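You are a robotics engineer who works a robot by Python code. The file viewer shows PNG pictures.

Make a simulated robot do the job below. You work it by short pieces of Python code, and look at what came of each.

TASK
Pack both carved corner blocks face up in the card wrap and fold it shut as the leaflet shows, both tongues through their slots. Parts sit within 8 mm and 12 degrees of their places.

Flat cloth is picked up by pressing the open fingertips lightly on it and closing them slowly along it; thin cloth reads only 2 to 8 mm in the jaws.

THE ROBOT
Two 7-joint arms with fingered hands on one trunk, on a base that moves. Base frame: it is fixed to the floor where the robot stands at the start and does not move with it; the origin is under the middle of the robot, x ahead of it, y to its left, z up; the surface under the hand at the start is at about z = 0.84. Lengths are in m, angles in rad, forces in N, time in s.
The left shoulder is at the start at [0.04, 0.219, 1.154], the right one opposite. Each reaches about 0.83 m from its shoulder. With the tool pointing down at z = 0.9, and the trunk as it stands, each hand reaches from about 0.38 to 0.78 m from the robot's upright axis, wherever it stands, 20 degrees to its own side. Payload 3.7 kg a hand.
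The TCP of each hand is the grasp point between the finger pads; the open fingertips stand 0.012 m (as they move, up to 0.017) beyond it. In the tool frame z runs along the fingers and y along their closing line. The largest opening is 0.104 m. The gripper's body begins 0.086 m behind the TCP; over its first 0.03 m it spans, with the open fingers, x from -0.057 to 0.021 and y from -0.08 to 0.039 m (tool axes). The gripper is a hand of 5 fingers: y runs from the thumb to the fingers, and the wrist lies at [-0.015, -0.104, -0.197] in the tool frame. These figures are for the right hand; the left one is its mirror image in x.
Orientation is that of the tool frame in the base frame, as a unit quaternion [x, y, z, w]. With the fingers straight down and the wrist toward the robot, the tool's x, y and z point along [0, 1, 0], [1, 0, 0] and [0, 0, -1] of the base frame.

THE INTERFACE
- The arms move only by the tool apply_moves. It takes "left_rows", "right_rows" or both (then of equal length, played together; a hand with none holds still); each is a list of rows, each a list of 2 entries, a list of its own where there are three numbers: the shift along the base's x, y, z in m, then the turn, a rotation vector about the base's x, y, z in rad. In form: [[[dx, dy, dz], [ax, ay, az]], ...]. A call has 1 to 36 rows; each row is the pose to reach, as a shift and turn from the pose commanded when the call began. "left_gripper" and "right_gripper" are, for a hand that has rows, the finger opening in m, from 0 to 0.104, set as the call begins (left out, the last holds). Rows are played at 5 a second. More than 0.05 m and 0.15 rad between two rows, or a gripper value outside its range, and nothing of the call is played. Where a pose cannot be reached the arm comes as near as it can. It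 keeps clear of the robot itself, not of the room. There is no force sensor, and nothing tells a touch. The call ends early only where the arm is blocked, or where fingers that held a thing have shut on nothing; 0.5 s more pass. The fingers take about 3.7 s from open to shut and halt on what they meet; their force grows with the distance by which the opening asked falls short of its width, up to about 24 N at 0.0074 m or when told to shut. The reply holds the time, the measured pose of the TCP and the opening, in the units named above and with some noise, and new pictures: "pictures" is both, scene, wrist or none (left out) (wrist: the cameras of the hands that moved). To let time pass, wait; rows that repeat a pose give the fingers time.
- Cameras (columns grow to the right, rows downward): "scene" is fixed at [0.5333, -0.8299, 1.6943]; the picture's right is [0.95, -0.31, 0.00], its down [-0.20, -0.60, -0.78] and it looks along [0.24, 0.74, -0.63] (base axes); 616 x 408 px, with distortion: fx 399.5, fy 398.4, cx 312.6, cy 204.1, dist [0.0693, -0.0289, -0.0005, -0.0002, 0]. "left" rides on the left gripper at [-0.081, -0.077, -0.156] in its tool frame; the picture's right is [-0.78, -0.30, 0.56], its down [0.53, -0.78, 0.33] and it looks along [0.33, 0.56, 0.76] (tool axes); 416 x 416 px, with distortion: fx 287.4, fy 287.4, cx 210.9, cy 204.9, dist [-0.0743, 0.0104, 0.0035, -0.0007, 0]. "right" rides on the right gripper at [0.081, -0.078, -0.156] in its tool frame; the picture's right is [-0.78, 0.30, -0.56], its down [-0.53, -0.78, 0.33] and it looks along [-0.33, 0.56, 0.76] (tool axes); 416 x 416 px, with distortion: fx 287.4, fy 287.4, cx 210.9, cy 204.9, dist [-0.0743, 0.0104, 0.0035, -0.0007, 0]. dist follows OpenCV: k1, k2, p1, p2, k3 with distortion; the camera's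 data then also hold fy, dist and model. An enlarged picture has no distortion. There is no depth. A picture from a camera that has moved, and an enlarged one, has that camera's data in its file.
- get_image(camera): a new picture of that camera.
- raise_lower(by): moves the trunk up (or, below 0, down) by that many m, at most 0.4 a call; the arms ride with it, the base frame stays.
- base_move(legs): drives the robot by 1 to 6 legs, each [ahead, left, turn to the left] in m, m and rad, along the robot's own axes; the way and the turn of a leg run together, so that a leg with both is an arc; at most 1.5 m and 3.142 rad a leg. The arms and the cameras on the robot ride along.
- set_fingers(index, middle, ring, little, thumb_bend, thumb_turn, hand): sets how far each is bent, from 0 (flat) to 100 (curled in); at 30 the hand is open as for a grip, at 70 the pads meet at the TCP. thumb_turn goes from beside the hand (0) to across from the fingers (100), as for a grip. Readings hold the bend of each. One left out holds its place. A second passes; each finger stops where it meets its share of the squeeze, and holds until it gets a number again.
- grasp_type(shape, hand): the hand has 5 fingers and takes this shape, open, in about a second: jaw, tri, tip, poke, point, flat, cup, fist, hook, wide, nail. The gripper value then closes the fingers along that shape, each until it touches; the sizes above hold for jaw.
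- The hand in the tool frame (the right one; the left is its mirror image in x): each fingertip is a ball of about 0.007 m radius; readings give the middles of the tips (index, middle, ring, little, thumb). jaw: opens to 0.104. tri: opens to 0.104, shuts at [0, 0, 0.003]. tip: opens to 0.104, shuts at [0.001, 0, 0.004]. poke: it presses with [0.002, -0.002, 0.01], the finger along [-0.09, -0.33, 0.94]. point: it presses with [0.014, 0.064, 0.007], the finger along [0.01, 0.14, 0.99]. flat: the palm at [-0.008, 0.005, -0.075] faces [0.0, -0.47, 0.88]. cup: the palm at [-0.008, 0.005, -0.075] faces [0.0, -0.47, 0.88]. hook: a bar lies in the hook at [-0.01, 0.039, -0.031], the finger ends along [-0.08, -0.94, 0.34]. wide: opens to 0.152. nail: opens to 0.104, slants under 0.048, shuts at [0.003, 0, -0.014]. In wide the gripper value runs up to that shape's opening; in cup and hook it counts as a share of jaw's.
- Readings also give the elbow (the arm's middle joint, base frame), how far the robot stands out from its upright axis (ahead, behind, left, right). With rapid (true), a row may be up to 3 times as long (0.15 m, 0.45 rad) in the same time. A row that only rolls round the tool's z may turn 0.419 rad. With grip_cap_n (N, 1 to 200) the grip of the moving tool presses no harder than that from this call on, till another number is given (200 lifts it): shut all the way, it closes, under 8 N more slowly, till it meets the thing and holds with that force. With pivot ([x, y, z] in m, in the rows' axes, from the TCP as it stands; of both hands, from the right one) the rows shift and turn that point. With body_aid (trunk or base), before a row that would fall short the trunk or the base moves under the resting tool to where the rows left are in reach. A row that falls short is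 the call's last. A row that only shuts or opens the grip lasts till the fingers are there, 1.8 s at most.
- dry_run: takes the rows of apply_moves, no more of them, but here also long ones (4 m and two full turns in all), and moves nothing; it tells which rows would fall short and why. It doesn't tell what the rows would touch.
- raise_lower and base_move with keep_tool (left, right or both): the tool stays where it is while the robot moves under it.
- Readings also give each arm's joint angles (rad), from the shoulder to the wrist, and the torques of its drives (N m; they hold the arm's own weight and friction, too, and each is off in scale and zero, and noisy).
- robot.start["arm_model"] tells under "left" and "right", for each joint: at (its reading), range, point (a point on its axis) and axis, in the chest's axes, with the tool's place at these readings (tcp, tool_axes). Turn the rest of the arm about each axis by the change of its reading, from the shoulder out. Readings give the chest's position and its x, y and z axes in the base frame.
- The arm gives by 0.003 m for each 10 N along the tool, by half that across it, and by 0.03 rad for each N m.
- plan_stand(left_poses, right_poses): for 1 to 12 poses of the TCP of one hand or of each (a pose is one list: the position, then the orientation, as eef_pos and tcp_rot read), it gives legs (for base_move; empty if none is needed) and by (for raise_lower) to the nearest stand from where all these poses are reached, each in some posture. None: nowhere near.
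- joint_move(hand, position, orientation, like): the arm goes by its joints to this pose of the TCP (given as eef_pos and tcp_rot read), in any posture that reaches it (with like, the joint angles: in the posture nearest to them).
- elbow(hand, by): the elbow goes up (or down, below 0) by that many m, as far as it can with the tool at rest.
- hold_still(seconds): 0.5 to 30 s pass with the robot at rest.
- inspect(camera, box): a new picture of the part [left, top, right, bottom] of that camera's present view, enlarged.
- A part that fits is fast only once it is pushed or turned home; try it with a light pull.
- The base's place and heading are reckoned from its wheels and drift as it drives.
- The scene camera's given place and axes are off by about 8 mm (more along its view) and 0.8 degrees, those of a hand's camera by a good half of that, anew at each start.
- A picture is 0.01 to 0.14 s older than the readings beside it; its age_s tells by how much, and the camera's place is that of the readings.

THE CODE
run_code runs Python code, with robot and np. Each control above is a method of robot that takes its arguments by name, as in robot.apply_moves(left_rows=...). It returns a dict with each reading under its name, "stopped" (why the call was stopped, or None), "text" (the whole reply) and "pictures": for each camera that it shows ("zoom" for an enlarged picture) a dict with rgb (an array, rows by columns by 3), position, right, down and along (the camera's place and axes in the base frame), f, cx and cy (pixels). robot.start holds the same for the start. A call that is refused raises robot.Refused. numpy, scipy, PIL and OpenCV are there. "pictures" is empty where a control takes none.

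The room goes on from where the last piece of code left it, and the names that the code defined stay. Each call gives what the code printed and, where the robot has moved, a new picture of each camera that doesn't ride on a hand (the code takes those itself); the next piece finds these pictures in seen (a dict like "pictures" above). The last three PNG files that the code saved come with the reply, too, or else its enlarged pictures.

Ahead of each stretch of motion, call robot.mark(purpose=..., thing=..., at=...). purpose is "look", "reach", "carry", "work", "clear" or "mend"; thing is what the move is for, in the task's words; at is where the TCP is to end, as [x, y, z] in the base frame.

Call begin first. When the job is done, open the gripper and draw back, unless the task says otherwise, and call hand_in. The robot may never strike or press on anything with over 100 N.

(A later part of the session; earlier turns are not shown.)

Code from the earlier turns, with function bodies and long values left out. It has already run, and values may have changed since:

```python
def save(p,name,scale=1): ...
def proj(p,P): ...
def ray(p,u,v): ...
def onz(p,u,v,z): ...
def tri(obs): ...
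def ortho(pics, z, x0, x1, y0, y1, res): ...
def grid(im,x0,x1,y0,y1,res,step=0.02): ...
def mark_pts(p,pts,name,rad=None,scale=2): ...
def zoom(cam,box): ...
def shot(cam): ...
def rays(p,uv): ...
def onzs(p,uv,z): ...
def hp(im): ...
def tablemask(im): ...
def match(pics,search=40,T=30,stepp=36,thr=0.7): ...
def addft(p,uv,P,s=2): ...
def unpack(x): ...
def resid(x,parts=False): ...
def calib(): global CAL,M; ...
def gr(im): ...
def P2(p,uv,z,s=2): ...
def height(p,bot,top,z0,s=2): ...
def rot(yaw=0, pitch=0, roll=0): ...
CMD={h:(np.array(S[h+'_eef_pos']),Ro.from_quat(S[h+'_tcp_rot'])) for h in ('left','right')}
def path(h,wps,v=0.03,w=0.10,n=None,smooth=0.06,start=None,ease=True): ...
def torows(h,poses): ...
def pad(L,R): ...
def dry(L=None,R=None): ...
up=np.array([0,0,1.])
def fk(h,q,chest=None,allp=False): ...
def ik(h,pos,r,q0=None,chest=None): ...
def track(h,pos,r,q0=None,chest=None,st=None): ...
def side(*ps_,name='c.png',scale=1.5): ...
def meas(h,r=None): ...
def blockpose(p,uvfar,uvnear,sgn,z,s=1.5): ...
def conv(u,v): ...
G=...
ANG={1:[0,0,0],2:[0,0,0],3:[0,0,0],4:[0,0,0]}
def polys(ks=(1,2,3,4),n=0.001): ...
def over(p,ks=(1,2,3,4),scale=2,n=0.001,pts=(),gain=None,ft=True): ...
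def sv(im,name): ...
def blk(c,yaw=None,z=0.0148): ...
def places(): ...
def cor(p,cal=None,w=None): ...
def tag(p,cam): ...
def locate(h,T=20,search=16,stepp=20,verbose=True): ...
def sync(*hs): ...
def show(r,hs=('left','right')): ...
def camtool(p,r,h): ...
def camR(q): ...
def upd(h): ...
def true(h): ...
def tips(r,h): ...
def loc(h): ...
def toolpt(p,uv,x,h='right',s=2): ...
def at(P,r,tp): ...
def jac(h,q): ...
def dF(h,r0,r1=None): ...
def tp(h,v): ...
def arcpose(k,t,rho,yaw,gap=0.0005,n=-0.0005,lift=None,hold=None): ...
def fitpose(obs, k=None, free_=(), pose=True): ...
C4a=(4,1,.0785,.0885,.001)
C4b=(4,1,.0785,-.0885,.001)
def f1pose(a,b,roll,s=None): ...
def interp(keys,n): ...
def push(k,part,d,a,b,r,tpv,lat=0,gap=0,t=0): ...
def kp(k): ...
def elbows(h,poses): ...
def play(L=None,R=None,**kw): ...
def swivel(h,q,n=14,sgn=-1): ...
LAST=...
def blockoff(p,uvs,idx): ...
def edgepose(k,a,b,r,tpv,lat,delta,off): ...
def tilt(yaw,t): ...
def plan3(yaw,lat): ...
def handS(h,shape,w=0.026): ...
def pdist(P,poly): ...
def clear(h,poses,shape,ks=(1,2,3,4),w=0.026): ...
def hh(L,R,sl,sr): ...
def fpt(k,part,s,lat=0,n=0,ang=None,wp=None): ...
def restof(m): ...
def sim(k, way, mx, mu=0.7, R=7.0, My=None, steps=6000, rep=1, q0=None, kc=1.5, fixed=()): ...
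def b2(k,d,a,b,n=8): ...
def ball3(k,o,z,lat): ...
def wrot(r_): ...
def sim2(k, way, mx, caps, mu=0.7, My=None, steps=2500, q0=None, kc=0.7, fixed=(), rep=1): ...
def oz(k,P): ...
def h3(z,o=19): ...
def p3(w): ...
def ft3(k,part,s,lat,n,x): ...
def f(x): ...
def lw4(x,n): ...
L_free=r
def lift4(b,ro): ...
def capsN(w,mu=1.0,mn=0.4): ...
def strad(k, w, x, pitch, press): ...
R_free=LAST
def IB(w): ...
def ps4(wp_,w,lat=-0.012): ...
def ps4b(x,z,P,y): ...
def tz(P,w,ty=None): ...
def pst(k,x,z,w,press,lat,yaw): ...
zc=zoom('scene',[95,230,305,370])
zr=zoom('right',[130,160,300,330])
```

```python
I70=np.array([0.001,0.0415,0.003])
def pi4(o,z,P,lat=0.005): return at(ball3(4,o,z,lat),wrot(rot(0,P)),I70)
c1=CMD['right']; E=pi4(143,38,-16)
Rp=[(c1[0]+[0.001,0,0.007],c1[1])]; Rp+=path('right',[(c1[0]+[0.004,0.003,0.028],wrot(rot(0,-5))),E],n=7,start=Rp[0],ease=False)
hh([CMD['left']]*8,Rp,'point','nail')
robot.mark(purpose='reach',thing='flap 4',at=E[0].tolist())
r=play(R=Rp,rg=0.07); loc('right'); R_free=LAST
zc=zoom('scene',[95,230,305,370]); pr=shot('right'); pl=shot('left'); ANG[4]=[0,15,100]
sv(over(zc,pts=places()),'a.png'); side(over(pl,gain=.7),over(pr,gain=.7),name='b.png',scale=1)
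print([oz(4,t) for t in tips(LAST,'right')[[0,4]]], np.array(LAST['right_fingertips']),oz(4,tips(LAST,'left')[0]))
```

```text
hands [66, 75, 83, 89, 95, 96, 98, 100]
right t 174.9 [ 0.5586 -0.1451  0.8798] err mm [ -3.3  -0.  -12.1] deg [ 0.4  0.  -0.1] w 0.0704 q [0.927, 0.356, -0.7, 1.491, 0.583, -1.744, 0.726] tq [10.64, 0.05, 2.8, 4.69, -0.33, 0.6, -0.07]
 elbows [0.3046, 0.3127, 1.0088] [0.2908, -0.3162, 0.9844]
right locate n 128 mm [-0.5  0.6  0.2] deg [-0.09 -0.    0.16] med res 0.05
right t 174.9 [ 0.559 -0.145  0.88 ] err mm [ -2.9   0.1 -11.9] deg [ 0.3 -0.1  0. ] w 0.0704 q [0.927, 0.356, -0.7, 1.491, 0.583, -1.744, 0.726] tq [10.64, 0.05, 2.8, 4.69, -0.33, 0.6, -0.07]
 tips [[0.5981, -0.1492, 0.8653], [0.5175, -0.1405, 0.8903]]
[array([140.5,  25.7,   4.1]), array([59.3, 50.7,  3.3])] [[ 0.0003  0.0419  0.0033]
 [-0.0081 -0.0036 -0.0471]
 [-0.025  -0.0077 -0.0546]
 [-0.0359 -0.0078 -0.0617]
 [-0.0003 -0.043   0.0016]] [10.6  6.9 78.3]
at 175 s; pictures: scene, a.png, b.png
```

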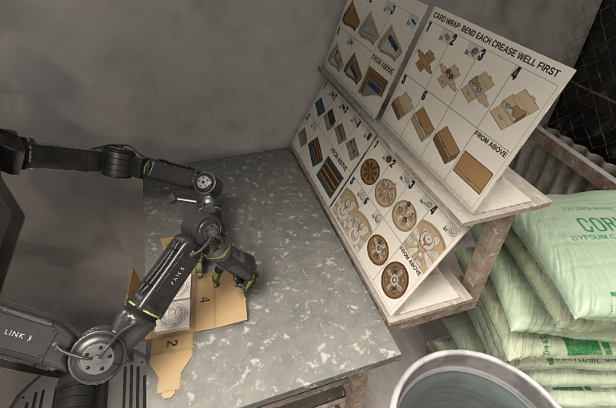

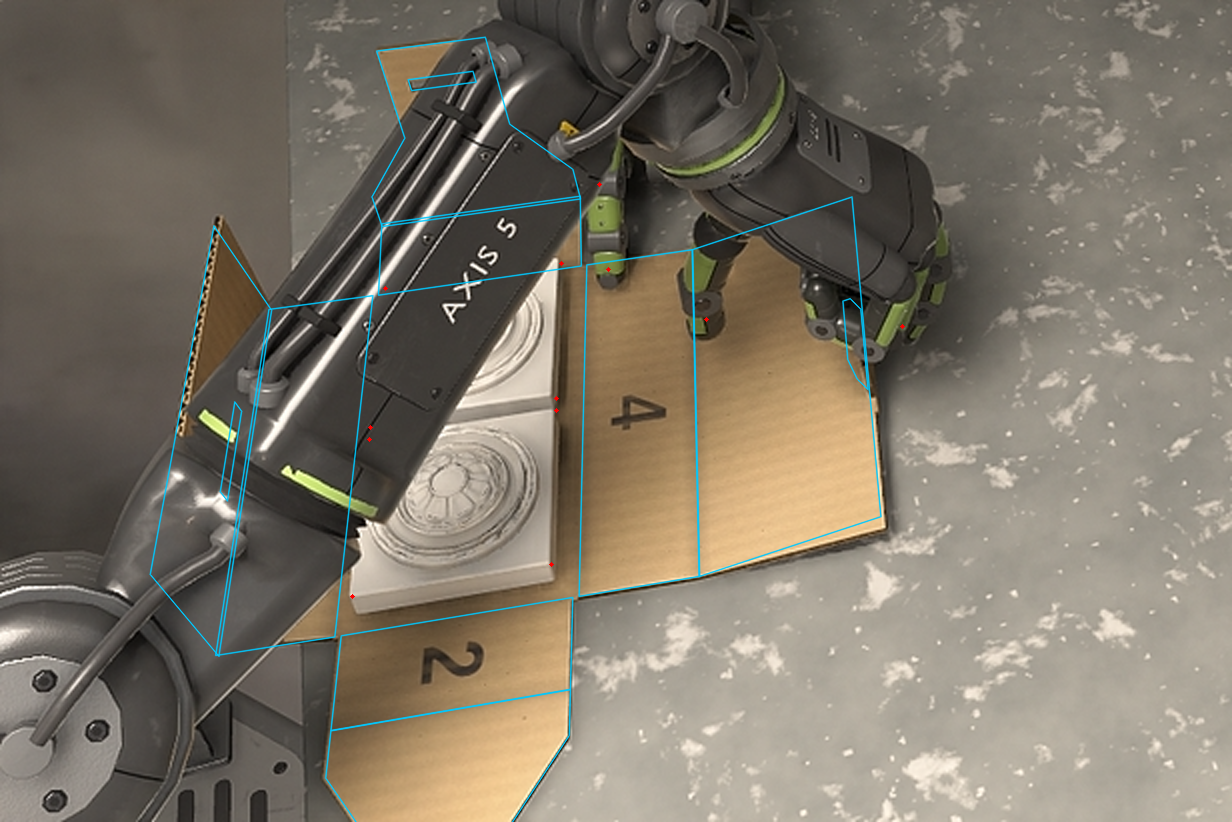

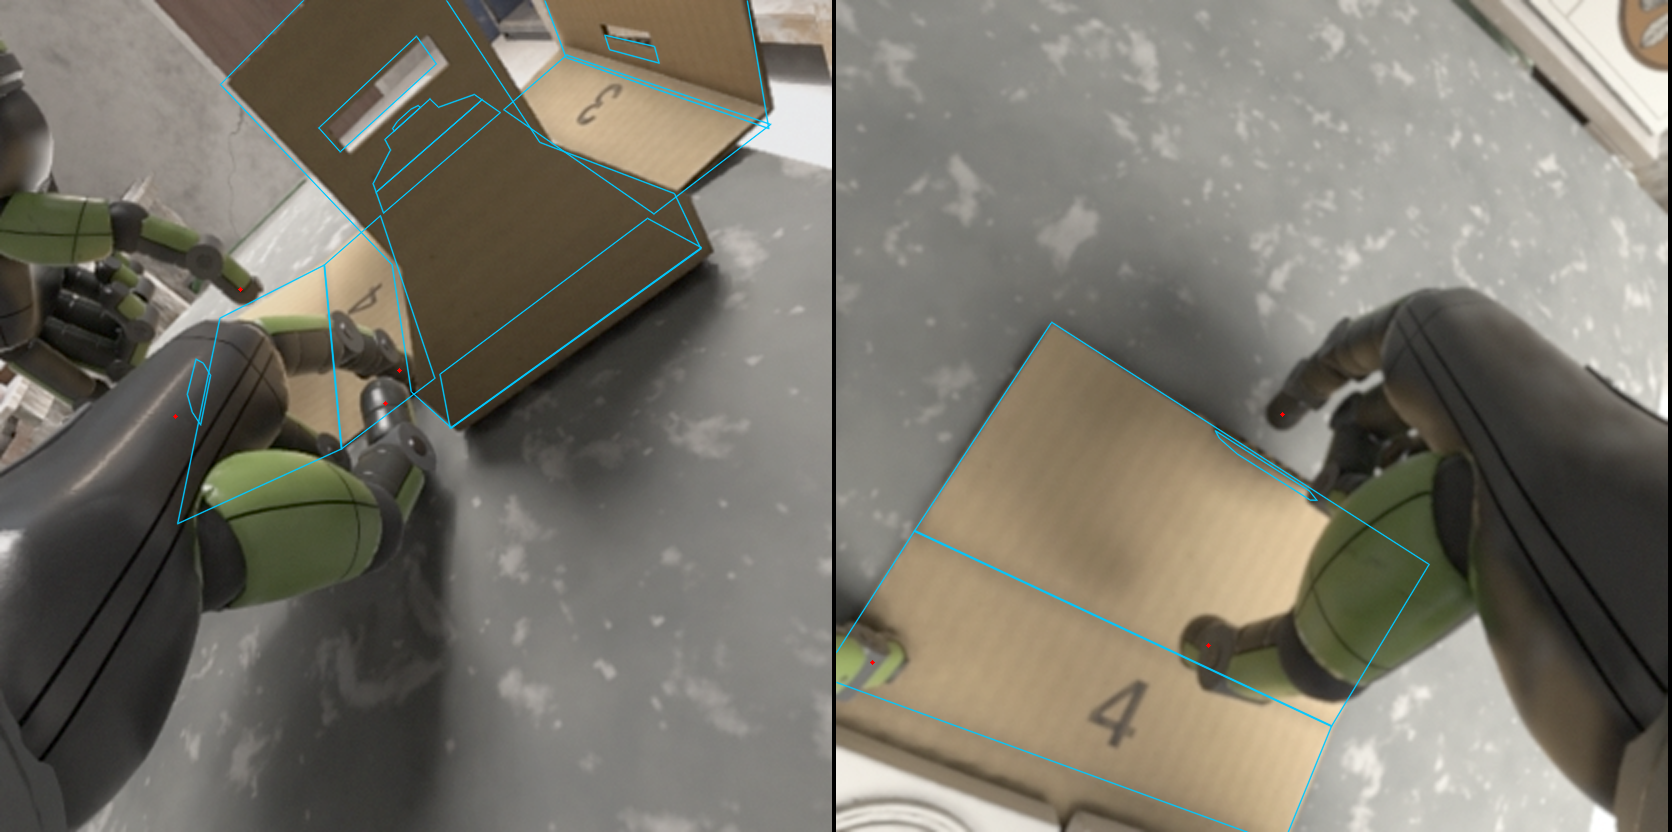

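```python
sync('right')
zr=zoom('right',[150,170,280,300]); z1=zoom('scene',[225,275,270,305])
fitpose([(zc,(886,526),C4b),(zc,(580,595),(4,0,0,-0.0885,0.001)),(pr,(1051-836,323),C4a)],k=4,free_=(1,))
sv(over(z1,gain=.6),'a.png'); side(over(zr,gain=.6,ks=()),over(zr,gain=.6),name='b.png',scale=1)
```

```text
WP [ 0.4112 -0.1311 -6.7462] ang [  0.    9.5 100. ] res [ 0.3 -0.1 -0.4  0.2 -0.  -0.2]
at 175 s; pictures: a.png, b.png
```

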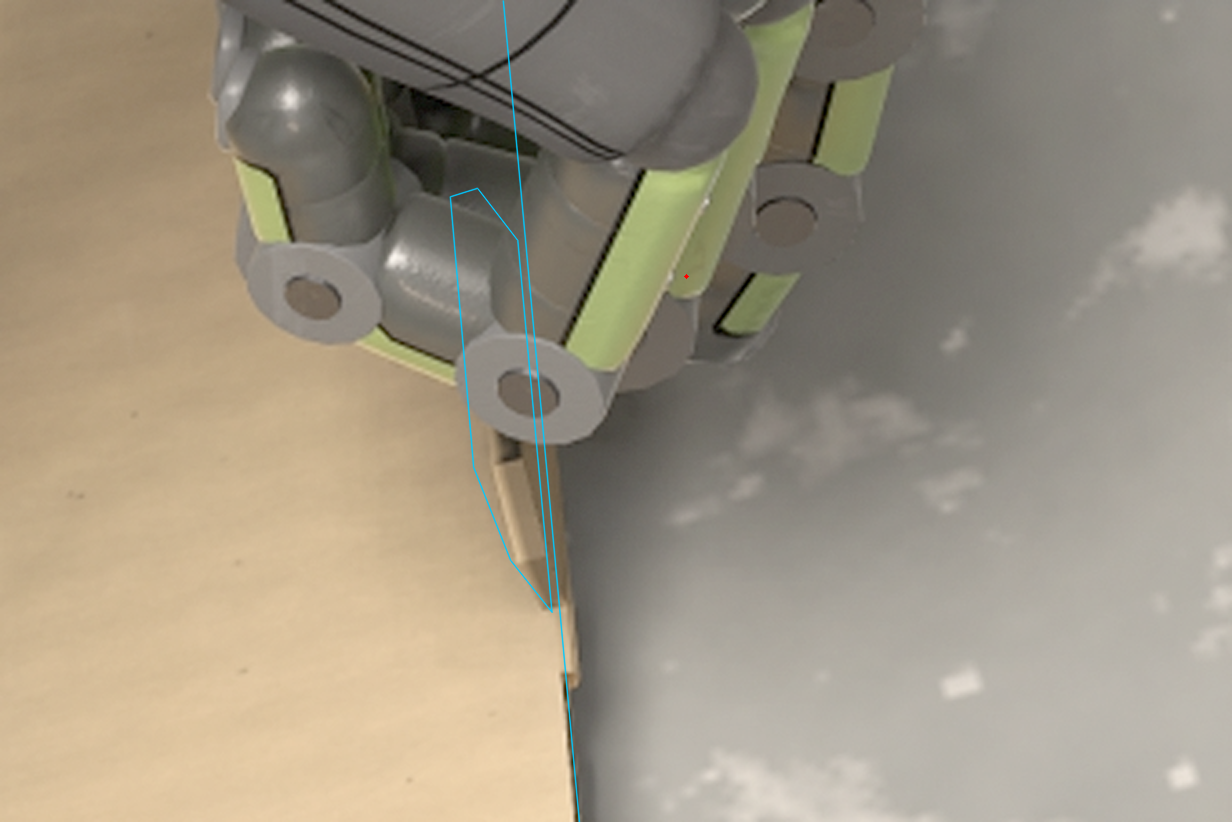

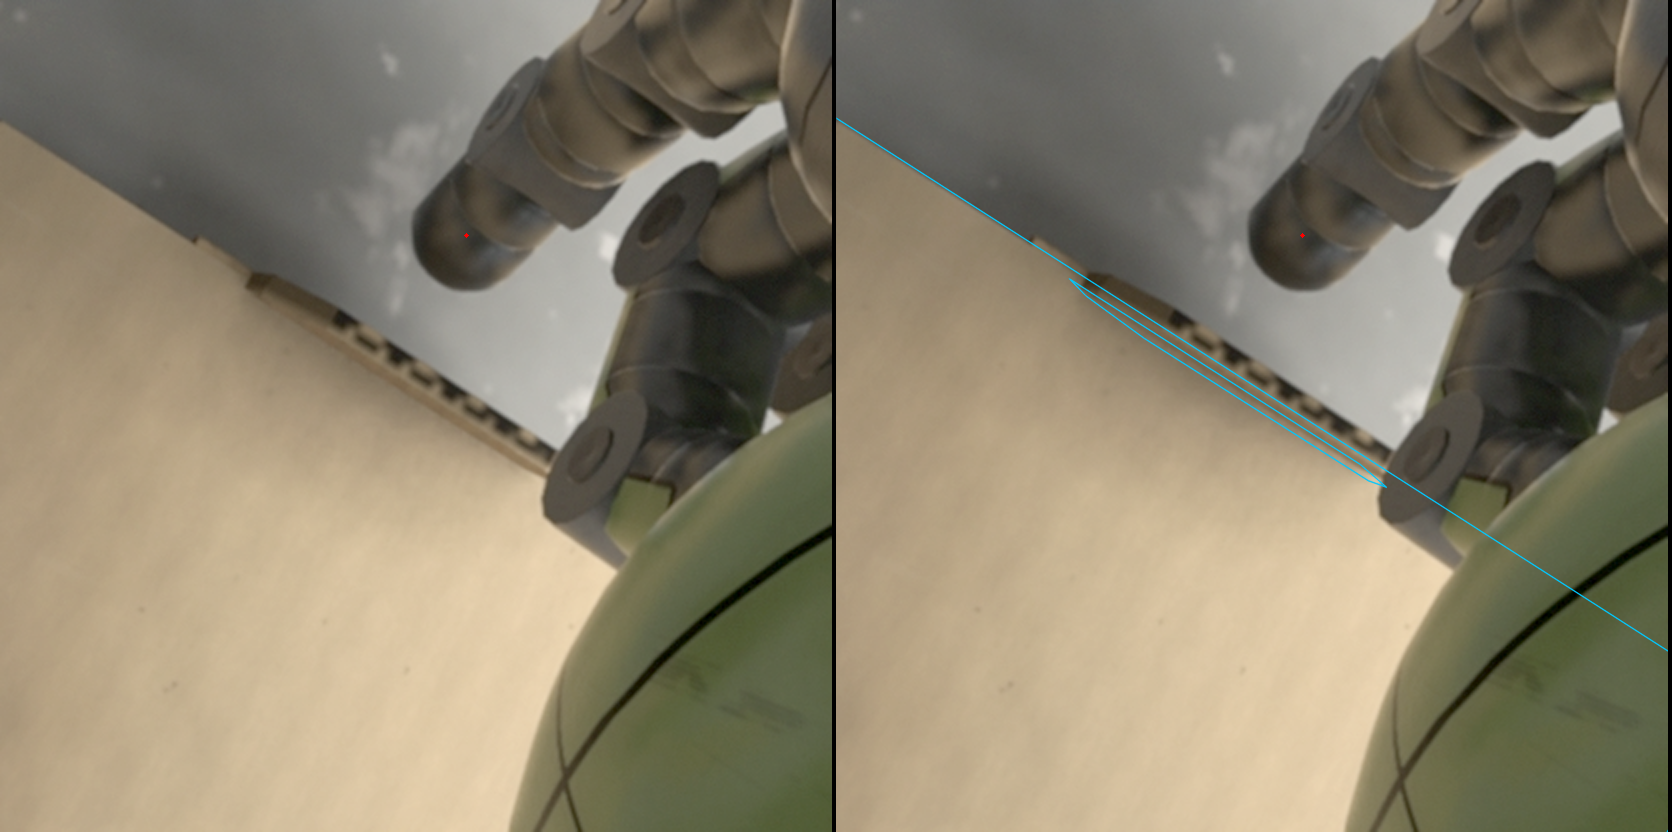

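```python
fitpose([(z1,(496,465),(4,2,0.016,-0.0162,0.001)),(zr,(333,327),(4,2,0.016,0.0162,0.001))],k=4,free_=(2,),pose=False)
def capsI(mu): return [((0,0),(5,32),7,mu),((-9,33),(-38,34),9,mu),((-85,1.5),(-88,30),7.7,mu),((6,-7.5),(7,-1),0.5,0.4)]
way4=[(137,9,-16),(131,9.2,-16),(126,22,-16),(117,41,-16),(104,56,-16),(81,68,-16),(55,67,-16),(35.7,57,-16),(22,43.4,-16),(18.2,30.6,-16),(18.3,23.4,-16)]
for mu,mx in ((1.0,[10,35,170]),(0.7,[10,35,170]),(0.7,[10,57,170])): sim3(4,way4,mx,capsI(mu),kc=0.8,steps=1500,q0=[0,9.5,93])
Rp=[pi4(*w) for w in way4]; hh([CMD['left']]*len(Rp),Rp,'point','nail'); clear('right',Rp,'nail',ks=(1,3),w=0.07); E,q,wo=elbows('right',Rp); print(E[[0,5,-1]],q,wo)
```

```text
WP [ 0.4112 -0.1311 -6.7462] ang [ 0.   9.5 91.8] res [-0.  -0.6 -1.5 -0.7]
(131,9,-16) ang [-0. 10. 96.] H=0.8/0.8 V=-0.1/0.0  [c0 l1 end s=1 N=0.7 f=0.7]
(126,22,-16) ang [ 2. 17. 95.] H=2.5/2.6 V=-0.4/0.6  [c0 l1 ball s=78 N=0.4 f=1.0] [c0 l1 end s=1 N=1.1 f=0.7] [c0 l2 ball s=0 N=0.4 f=0.7]
(117,41,-16) ang [ 5. 26. 94.] H=3.5/3.8 V=-1.0/0.6  [c0 l1 ball s=78 N=0.7 f=1.0] [c0 l1 end s=1 N=1.2 f=1.0] [c0 l2 ball s=0 N=0.7 f=0.9]
(104,56,-16) ang [ 7. 39. 96.] H=3.5/4.8 V=-1.3/0.0  [c0 l1 end s=2 N=2.6 f=1.0]
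(81,68,-16) ang [ 5. 62. 96.] H=2.1/4.5 V=-0.8/0.0  [c0 l1 ball s=74 N=1.5 f=1.0] [c0 l1 end s=5 N=0.0 f=1.0]
(55,67,-16) ang [ 5. 84. 96.] H=1.6/3.1 V=-1.5/0.0  [c0 l1 ball s=64 N=1.6 f=1.0]
(36,57,-16) ang [ -0. 108.  96.] H=1.1/1.9 V=-2.2/0.0  [c0 l1 ball s=59 N=1.7 f=1.0]
(22,43,-16) ang [ -0. 128.  96.] H=0.3/1.2 V=-2.7/0.0  [c0 l1 ball s=51 N=1.9 f=1.0]
(18,31,-16) ang [ -0. 143.  96.] H=-0.4/0.3 V=-3.2/0.0  [c0 l1 ball s=44 N=2.3 f=1.0]
(18,23,-16) ang [ -0. 151.  96.] H=-1.0/0.0 V=-3.4/0.0  [c0 l1 ball s=40 N=2.5 f=1.0]
  => ang [ -0. 151.  96.] max [ 20. 151. 170.]
(131,9,-16) ang [-0. 10. 96.] H=0.8/0.8 V=-0.1/0.0  [c0 l1 end s=1 N=0.7 f=0.7]
(126,22,-16) ang [ 2. 17. 95.] H=2.4/2.6 V=-0.3/0.6  [c0 l1 ball s=78 N=0.4 f=0.7] [c0 l1 end s=1 N=1.2 f=0.7] [c0 l2 ball s=0 N=0.4 f=0.7]
(117,41,-16) ang [ 7. 25. 96.] H=3.0/3.7 V=-0.5/0.6  [c0 l1 end s=2 N=2.5 f=0.7]
(104,56,-16) ang [13. 31. 96.] H=2.4/4.4 V=-0.4/0.0  [c0 l1 end s=7 N=2.0 f=0.7]
(81,68,-16) ang [22. 39. 96.] H=1.5/2.7 V=-0.3/0.0  [c0 l1 end s=16 N=1.3 f=0.7]
(55,67,-16) ang [17. 68. 96.] H=2.2/5.9 V=-1.2/0.0  [c0 l1 ball s=55 N=2.1 f=0.7]
(36,57,-16) ang [  8. 101.  96.] H=1.5/2.2 V=-1.6/0.0  [c0 l1 ball s=52 N=1.9 f=0.5]
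(22,43,-16) ang [  2. 127.  96.] H=0.9/1.6 V=-2.1/0.0  [c0 l1 ball s=49 N=2.0 f=0.5]
(18,31,-16) ang [ -0. 143.  96.] H=0.1/0.9 V=-2.8/0.0  [c0 l1 ball s=43 N=2.3 f=0.7]
(18,23,-16) ang [ -0. 151.  96.] H=-0.3/0.1 V=-3.1/0.0  [c0 l1 ball s=39 N=2.6 f=0.7]
  => ang [ -0. 151.  96.] max [ 23. 151. 170.]
(131,9,-16) ang [ -0.  22. 111.] H=0.2/0.3 V=-0.2/0.0  [c1 l2 end s=19 N=0.3 f=-0.4]
(126,22,-16) ang [ 0. 24. 96.] H=0.0/0.2 V=0.0/0.0 
(117,41,-16) ang [ 4. 31. 96.] H=0.5/0.6 V=-0.0/0.4  [c0 l1 end s=4 N=0.4 f=0.5]
(104,56,-16) ang [ 8. 40. 96.] H=1.1/1.6 V=-0.2/0.2  [c0 l1 end s=6 N=0.9 f=0.7]
(81,68,-16) ang [14. 51. 96.] H=1.4/2.3 V=-0.3/0.0  [c0 l1 end s=12 N=1.2 f=0.7]
(55,67,-16) ang [13. 74. 96.] H=1.8/2.9 V=-1.1/0.0  [c0 l1 ball s=57 N=1.8 f=0.7]
(36,57,-16) ang [  4. 105.  96.] H=1.4/2.1 V=-1.7/0.0  [c0 l1 ball s=55 N=1.8 f=0.6]
(22,43,-16) ang [ -0. 128.  96.] H=0.7/1.5 V=-2.3/0.0  [c0 l1 ball s=51 N=2.0 f=0.7]
(18,31,-16) ang [ -0. 143.  96.] H=0.1/0.7 V=-2.8/0.0  [c0 l1 ball s=43 N=2.3 f=0.7]
(18,23,-16) ang [ -0. 151.  96.] H=-0.3/0.1 V=-3.1/0.0  [c0 l1 ball s=39 N=2.6 f=0.7]
  => ang [ -0. 151.  96.] max [ 20. 151. 170.]
 hands [84, 81, 85, 92, 94, 95, 91, 82, 73, 67, 65]
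 clear 1 [95, 91, 96, 106, 111, 106, 102, 100, 88, 76, 70]
 clear 3 [143, 137, 139, 144, 145, 140, 117, 96, 77, 68, 66]
 clear tab [17, 17, 30, 49, 64, 76, 75, 65, 51, 39, 31]
[[ 0.286  -0.3155  0.9793]
 [ 0.2834 -0.3278  0.983 ]
 [ 0.2479 -0.3565  0.9587]] [ 0.7614  0.4928 -0.7668  1.9961  0.6354 -1.9236  1.0157] 0.0032375651642824214
at 175 s; pictures: none, as the robot has not moved
```

```python
def cb(k,a,b,s_,P=-16,sig=9):
    c=np.array(b2(k,G[k]['top'][-1][0]*1e3,a,b,0)); S=np.radians(sig-P)
    return (*(c+8*np.array([np.cos(S),-np.sin(S)])-s_*np.array([np.sin(S),np.cos(S)])-[1.5,0]),P)
way4=[(137,9,-16),(131,9.2,-16),cb(4,5,14,2),cb(4,10,24,4),cb(4,14,36,6),cb(4,15,56,9),(*b2(4,62,12,84),-16),(*b2(4,56,4,108),-16),(22,43.4,-16)]
print(np.round(way4,1))
for mu,mx,fx in ((1.0,[10,35,170],()),(0.7,[10,35,170],()),(0.8,[10,35,170],(0,))): sim3(4,way4,mx,capsI(mu),kc=0.6,steps=1500,q0=[0,9.5,93],fixed=fx)
```

```text
[[137.    9.  -16. ]
 [131.    9.2 -16. ]
 [126.9  24.5 -16. ]
 [116.4  45.2 -16. ]
 [100.2  62.9 -16. ]
 [ 73.9  75.1 -16. ]
 [ 48.4  72.5 -16. ]
 [ 34.3  58.3 -16. ]
 [ 22.   43.4 -16. ]]
(131,9,-16) ang [-0. 10. 96.] H=0.6/0.6 V=-0.1/0.0  [c0 l1 end s=1 N=0.5 f=0.7]
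(127,25,-16) ang [ 4. 15. 96.] H=1.2/1.2 V=-0.0/0.8  [c0 l1 ball s=78 N=0.1 f=1.0] [c0 l1 end s=1 N=0.7 f=0.4] [c0 l2 ball s=0 N=0.1 f=1.0]
(116,45,-16) ang [ 9. 24. 95.] H=2.4/2.6 V=-0.5/1.0  [c0 l1 ball s=78 N=0.5 f=1.0] [c0 l1 end s=1 N=0.9 f=0.7] [c0 l2 ball s=0 N=0.5 f=0.8]
(100,63,-16) ang [12. 36. 95.] H=3.2/4.1 V=-1.0/0.3  [c0 l1 ball s=78 N=0.4 f=1.0] [c0 l1 end s=1 N=1.6 f=1.0] [c0 l2 ball s=0 N=0.4 f=1.0]
(74,75,-16) ang [ 7. 65. 96.] H=2.4/4.2 V=-1.2/0.0  [c0 l1 ball s=76 N=1.9 f=1.0]
(48,72,-16) ang [ 3. 91. 96.] H=1.4/3.2 V=-1.6/0.0  [c0 l1 ball s=70 N=1.5 f=1.0]
(34,58,-16) ang [ -0. 109.  96.] H=1.1/1.6 V=-2.1/0.0  [c0 l1 ball s=60 N=1.7 f=1.0]
(22,43,-16) ang [ -0. 128.  96.] H=0.4/1.2 V=-2.7/0.0  [c0 l1 ball s=51 N=2.0 f=1.0]
  => ang [ -0. 128.  96.] max [ 20. 128. 170.]
(131,9,-16) ang [-0. 10. 96.] H=0.6/0.6 V=-0.1/0.0  [c0 l1 end s=1 N=0.5 f=0.7]
(127,25,-16) ang [ 4. 15. 96.] H=1.2/1.2 V=-0.0/0.8  [c0 l1 ball s=78 N=0.1 f=0.7] [c0 l1 end s=1 N=0.7 f=0.5] [c0 l2 ball s=0 N=0.1 f=0.7]
(116,45,-16) ang [ 9. 24. 95.] H=2.2/2.6 V=-0.3/1.0  [c0 l1 ball s=78 N=0.4 f=0.7] [c0 l1 end s=1 N=1.0 f=0.7] [c0 l2 ball s=0 N=0.4 f=0.7]
(100,63,-16) ang [14. 34. 96.] H=2.9/4.0 V=-0.5/0.4  [c0 l1 end s=3 N=2.4 f=0.7]
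(74,75,-16) ang [12. 59. 96.] H=2.0/4.0 V=-0.6/0.0  [c0 l1 ball s=72 N=1.7 f=0.7]
(48,72,-16) ang [11. 82. 96.] H=1.6/2.2 V=-1.2/0.0  [c0 l1 ball s=63 N=1.6 f=0.7]
(34,58,-16) ang [  3. 106.  96.] H=1.3/1.7 V=-1.7/0.0  [c0 l1 ball s=57 N=1.8 f=0.7]
(22,43,-16) ang [ -0. 128.  96.] H=0.8/1.4 V=-2.2/0.0  [c0 l1 ball s=51 N=2.0 f=0.6]
  => ang [ -0. 128.  96.] max [ 20. 128. 170.]
(131,9,-16) ang [-0. 10. 96.] H=0.6/0.6 V=-0.1/0.0  [c0 l1 end s=1 N=0.5 f=0.7]
(127,25,-16) ang [ 0. 21. 96.] H=0.6/0.9 V=0.4/1.3  [c0 l1 ball s=78 N=0.1 f=0.6] [c0 l1 end s=1 N=0.6 f=-0.3] [c0 l2 ball s=0 N=0.1 f=0.3]
(116,45,-16) ang [ 0. 37. 97.] H=0.9/1.1 V=0.9/2.2  [c0 l1 ball s=78 N=0.6 f=-0.4] [c0 l2 ball s=0 N=0.6 f=-0.5]
(100,63,-16) ang [ 0. 54. 97.] H=1.2/1.4 V=0.6/1.9  [c0 l1 ball s=78 N=0.6 f=-0.4] [c0 l2 ball s=0 N=0.6 f=-0.5]
(74,75,-16) ang [ 0. 75. 96.] H=1.6/2.6 V=-0.1/1.0  [c0 l1 ball s=78 N=0.8 f=0.3] [c0 l2 ball s=0 N=0.8 f=-0.0]
(48,72,-16) ang [ 0. 94. 96.] H=1.4/2.9 V=-1.2/0.0  [c0 l1 ball s=73 N=1.4 f=0.8]
(34,58,-16) ang [  0. 108.  96.] H=1.2/1.6 V=-1.8/0.0  [c0 l1 ball s=60 N=1.7 f=0.8]
(22,43,-16) ang [  0. 128.  96.] H=0.7/1.3 V=-2.4/0.0  [c0 l1 ball s=51 N=2.0 f=0.7]
  => ang [  0. 128.  96.] max [ 20. 128. 170.]
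at 175 s; pictures: none, as the robot has not moved
```

```python
cl=CMD['left']; Lp=[(cl[0]+[0,0,-0.0015],cl[1]),(cl[0]+[0,0,-0.003],cl[1])]
Rp=[pi4(139,16,-16),pi4(136,9.6,-16),pi4(132,9.2,-16),pi4(130,10.5,-16)]+[pi4(*w) for w in interp([(130,10.5,-16)]+way4[2:5],6)]
robot.mark(purpose='work',thing='flap 4 upper crease',at=pi4(18.3,23.4,-13)[0].tolist())
r=play(L=Lp,R=Rp); print(dF('right',R_free),dF('left',L_free)); upd('right')
zc=zoom('scene',[95,230,305,370]); pr=shot('right'); pl=shot('left'); ANG[4]=[8,43,92]
sv(over(zc,pts=places()),'a.png'); side(over(pl,gain=.7),over(pr,gain=.7),name='b.png',scale=1)
print([oz(4,t) for t in tips(LAST,'right')[[0,4]]],oz(4,tips(LAST,'left')[0]))
```

```text
left t 177.4 [ 0.5011 -0.0034  0.8283] err mm [-2.4  1.4  3.6] deg [-1.4  0.6 -0. ] w 0.0002 q [1.03, 0.354, -1.131, 1.121, 1.918, -1.173, -1.295] tq [11.77, 1.85, 1.8, 3.74, -0.93, 0.57, 0.05]
right t 177.4 [ 0.5225 -0.1408  0.9179] err mm [ 2.9 -0.9  1.1] deg [ 0.2 -0.3 -0. ] w 0.0708 q [0.939, 0.407, -0.705, 1.695, 0.651, -1.888, 0.834] tq [9.81, -1.05, 2.55, 3.92, 0.52, -0.25, -0.16]
 elbows [0.3066, 0.3128, 1.0093] [0.2895, -0.3331, 0.9923]
[ 5.1 -0.2  0.1] [-1.3  2.   9.5]
[array([105.4,  63.8,   4.7]), array([21.5, 89.1,  4.1])] [ 8.8  7.7 78.5]
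at 177 s; pictures: scene, a.png, b.png
```

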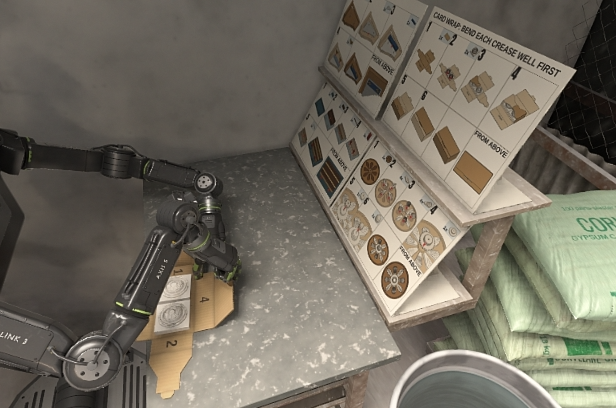

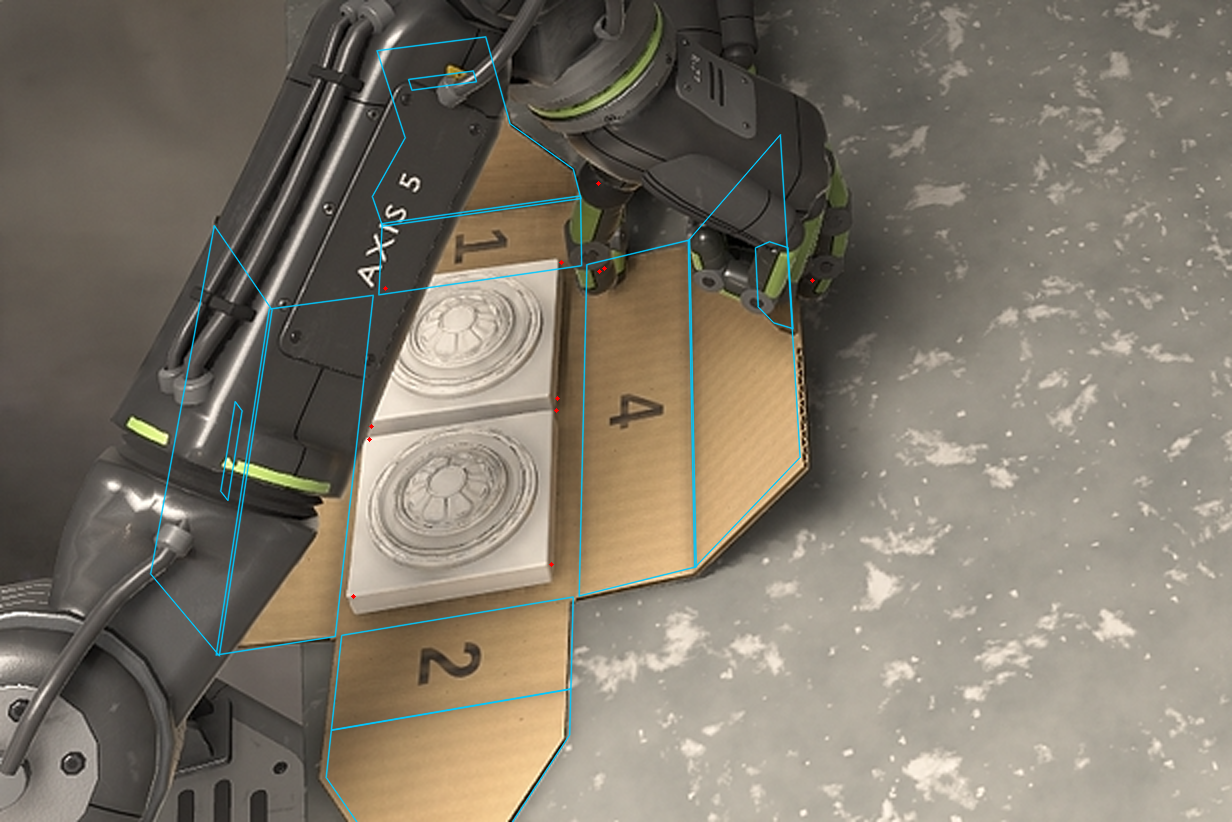

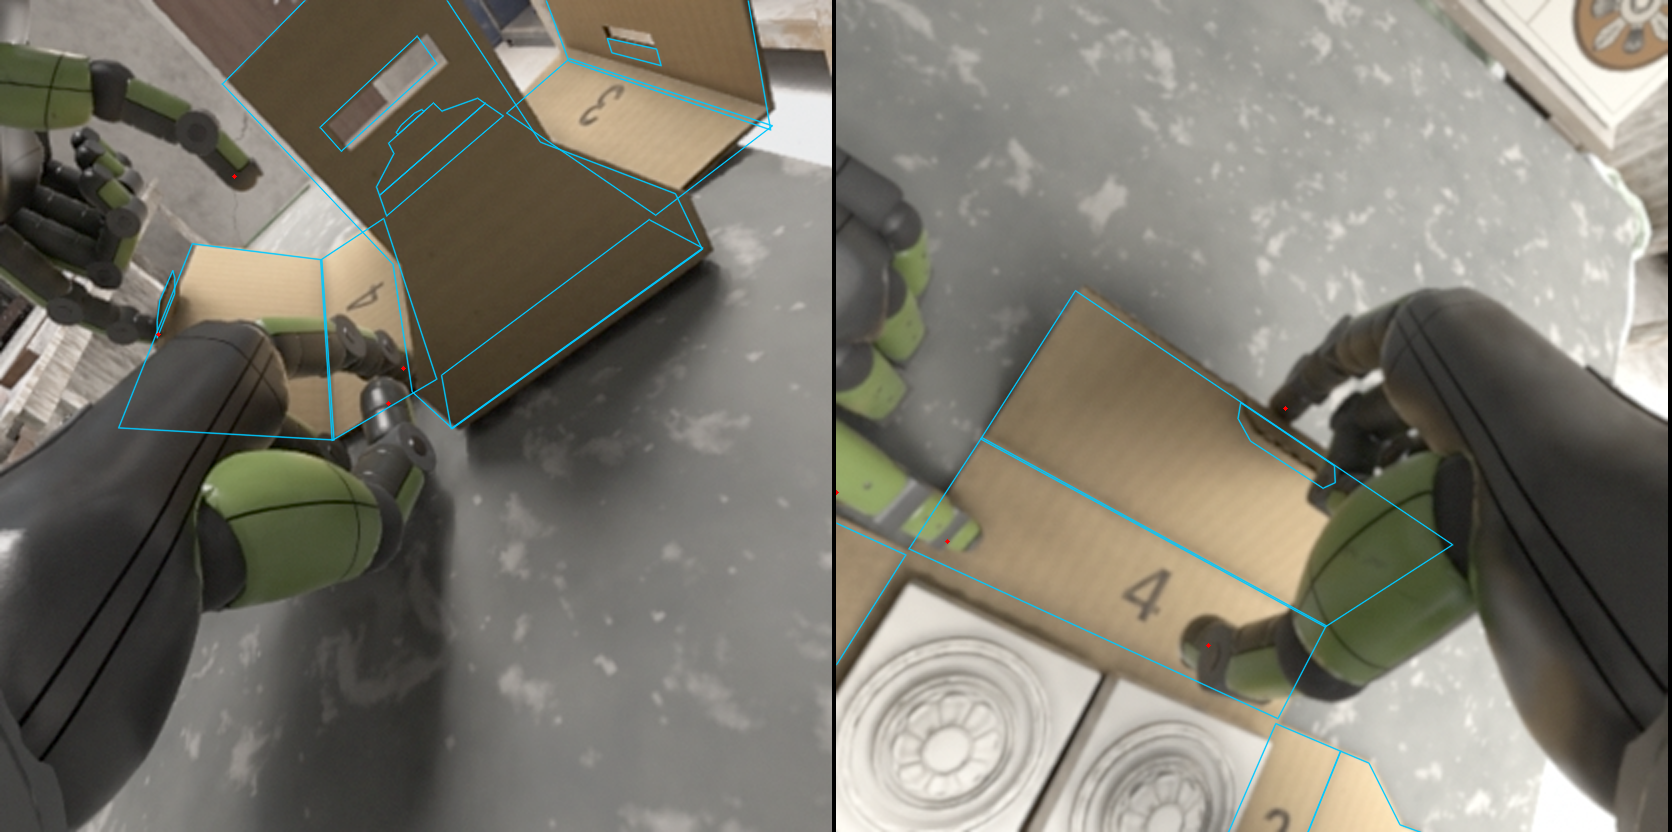

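```python
for b in (110,115,120,125,130,135):
    ANG[4]=[0,b,92]; print(b); clear('left',[true('left')],'point',ks=(4,))
ws=interp([(100.2,62.9,-16),(86,68,-15.5),(72,71,-15),(58,70,-14),(46,66,-13),(35,58,-13),(27,50,-13)],9)
Rp=[pi4(*w) for w in ws]; dry(R=Rp)
r=play(R=Rp); print(dF('right',R_free),dF('left',L_free)); upd('right')
zc=zoom('scene',[95,230,305,370]); pr=shot('right'); pl=shot('left'); ANG[4]=[0,117,92]
sv(over(zc,pts=places()),'a.png'); side(over(pl,gain=.7),over(pr,gain=.7),name='b.png',scale=1)
print([oz(4,t) for t in tips(LAST,'right')[[0,4]]],oz(4,tips(LAST,'left')[0]))
```

```text
110
 clear 4 [0]
 clear tab [0]
115
 clear 4 [0]
 clear tab [0]
120
 clear 4 [0]
 clear tab [0]
125
 clear 4 [0]
 clear tab [0]
130
 clear 4 [0]
 clear tab [0]
135
 clear 4 [-1]
 clear tab [0]
every row is in reach
right fingertips at the last pose, as now bent (base frame): [[0.489, -0.137, 0.889], [0.452, -0.141, 0.949], [0.449, -0.158, 0.958], [0.448, -0.169, 0.965], [0.404, -0.128, 0.91]]
right t 179.7 [ 0.4451 -0.1314  0.9038] err mm [-1.  -0.2  1.9] deg [-0.  -0.2  0.3] w 0.0701 q [0.958, 0.604, -0.944, 2.033, 0.78, -1.845, 1.164] tq [6.83, 0.11, 2.25, 2.32, 0.07, 0.01, -0.12]
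 elbows [0.3063, 0.3099, 1.0083] [0.2683, -0.3835, 1.0083]
[0.3 1.2 7.2] [-1.6 -0.2  8.8]
[array([24.7, 52.4,  3.8]), array([-56.1,  72.1,   3.3])] [ 9.5  7.1 77.4]
at 180 s; pictures: scene, a.png, b.png
```

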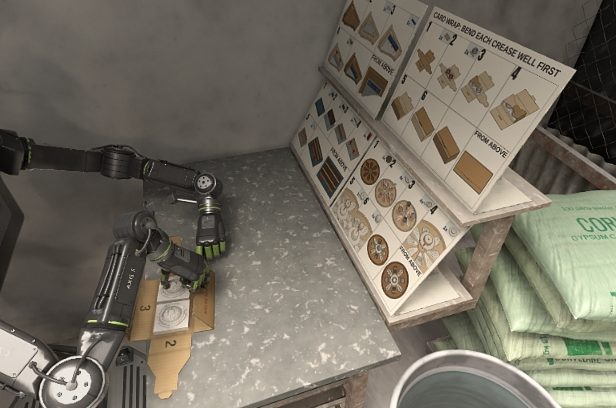

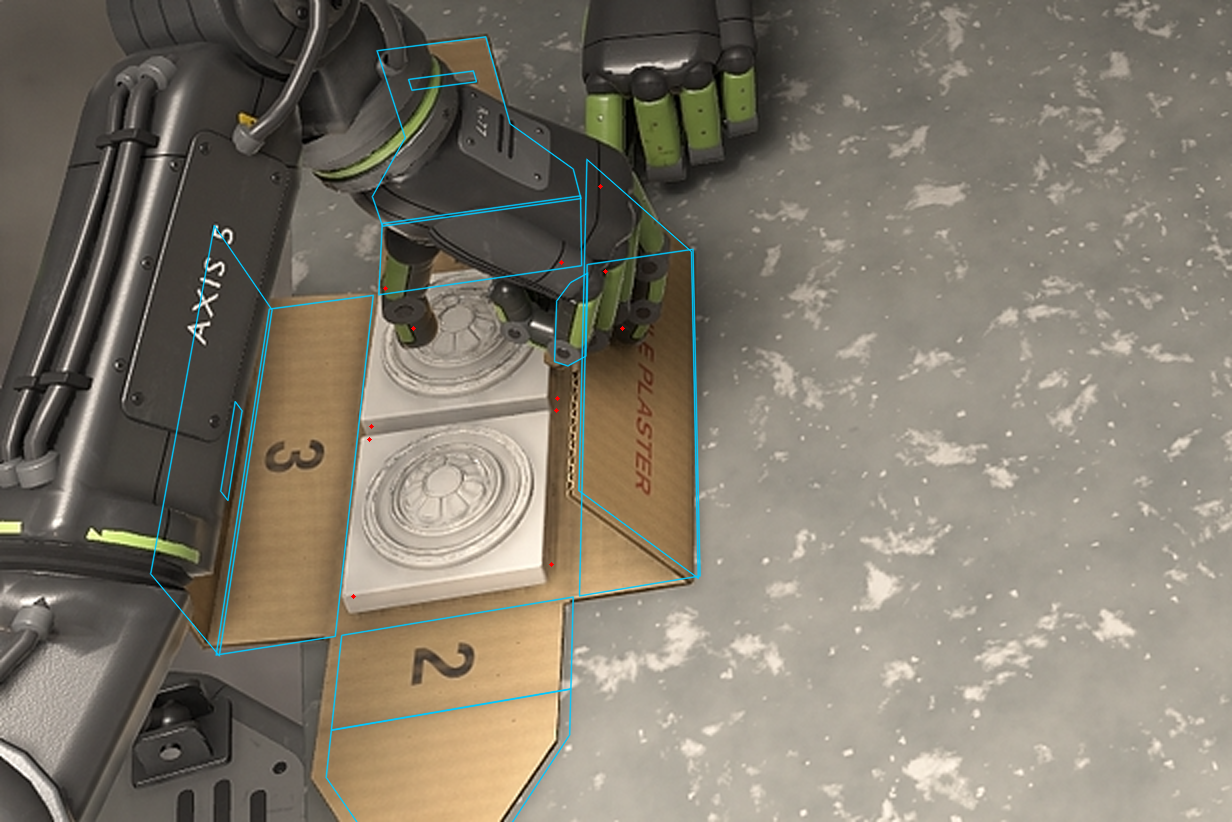

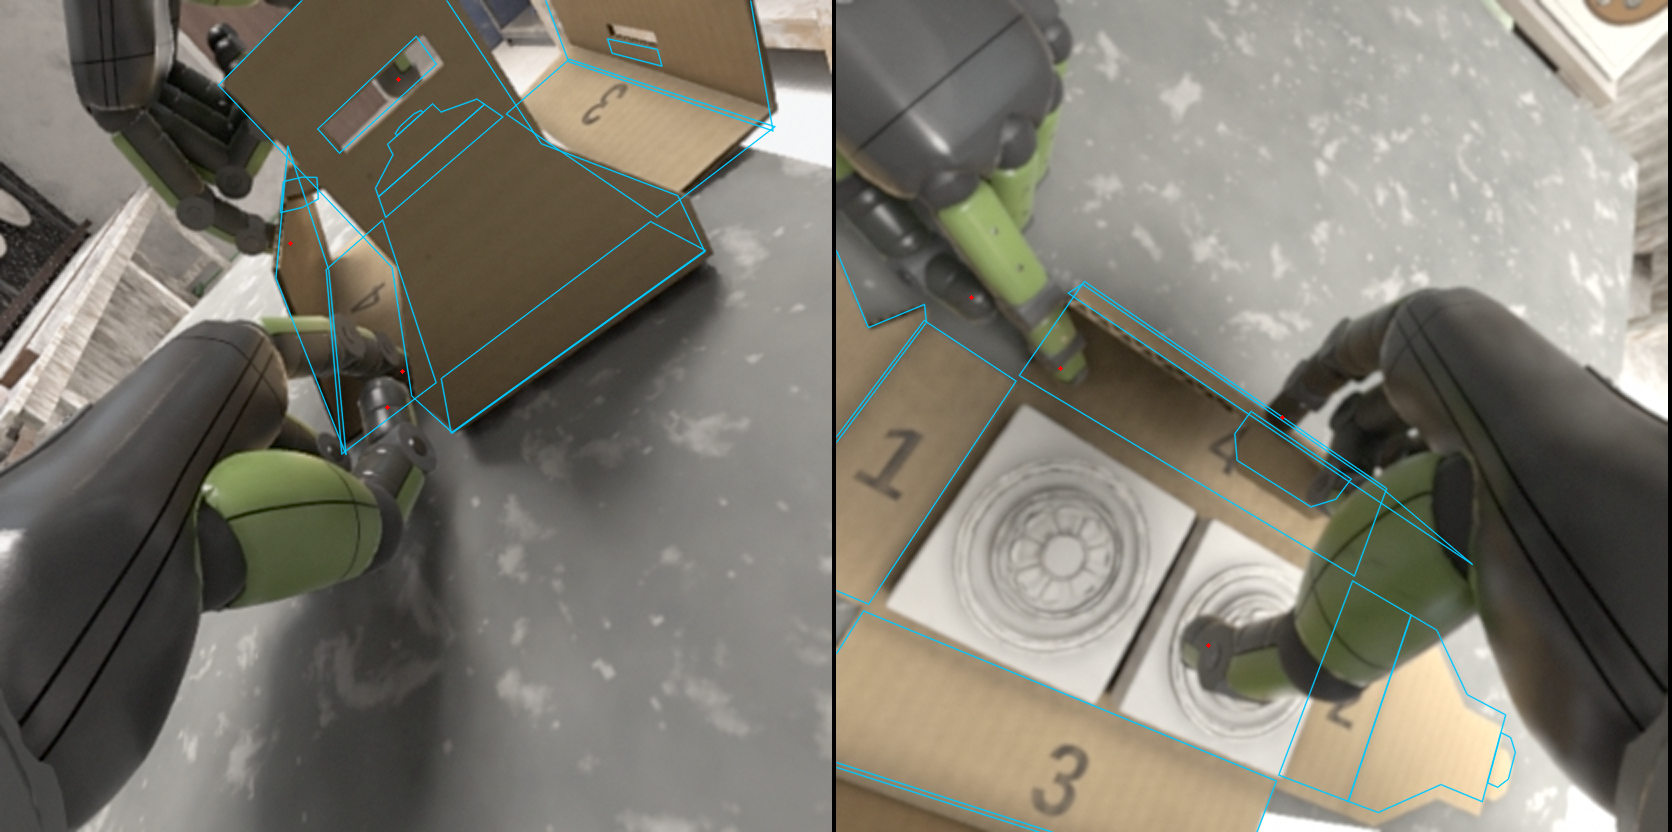

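```python
ex=fpt(4,0,1,0,0,[0,0,0])-fpt(4,0,0,0,0,[0,0,0]); ey=np.cross(up,ex)
cl=CMD['left']; Lp=[(cl[0]+[0,0,0.006]+0.002*ey,cl[1]),(cl[0]+[0,0,0.009]+0.012*ey+0.002*ex,cl[1]),(cl[0]+[0,0,0.013]+0.024*ey+0.006*ex,cl[1]),(cl[0]+[0,0,0.02]+0.030*ey+0.012*ex,cl[1])]
Rp=[pi4(*w) for w in [(26.5,49.3,-13),(26,48.5,-13),(24.5,46,-13),(22.5,42,-13),(21,37.5,-13),(19.5,33,-13),(18.5,29,-13)]]
r=play(L=Lp,R=Rp); print(dF('right',R_free)); upd('right'); upd('left')
zc=zoom('scene',[95,230,305,370]); pr=shot('right'); pl=shot('left'); ANG[4]=[0,146,92]
sv(over(zc,pts=places()),'a.png'); side(over(pl,gain=.7),over(pr,gain=.7),name='b.png',scale=1)
print([oz(4,t) for t in tips(LAST,'right')[[0,4]]],oz(4,tips(LAST,'left')[0]))
```

```text
left t 182.3 [0.5177 0.025  0.8432] err mm [-1.3  1.4 -1.5] deg [-0.3  0.4  0.2] w 0.0 q [1.068, 0.38, -1.105, 1.08, 1.93, -1.243, -1.314] tq [15.08, 1.64, 4.6, 5.7, 0.9, 0.2, 0.15]
right t 182.3 [ 0.4378 -0.1292  0.8823] err mm [0.1 1.  1.5] deg [ 0.1 -0.3  0.1] w 0.0702 q [0.908, 0.616, -0.969, 2.059, 0.735, -1.812, 1.183] tq [6.85, 0.04, 2.34, 2.63, 0.04, 0.1, -0.09]
 elbows [0.3073, 0.3192, 1.0164] [0.2576, -0.3903, 0.9986]
[0.1 0.9 6.9]
[array([19.3, 32. ,  5.5]), array([-63.5,  50.4,   4.6])] [ 23.7  22.4 107.5]
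at 182 s; pictures: scene, a.png, b.png
```

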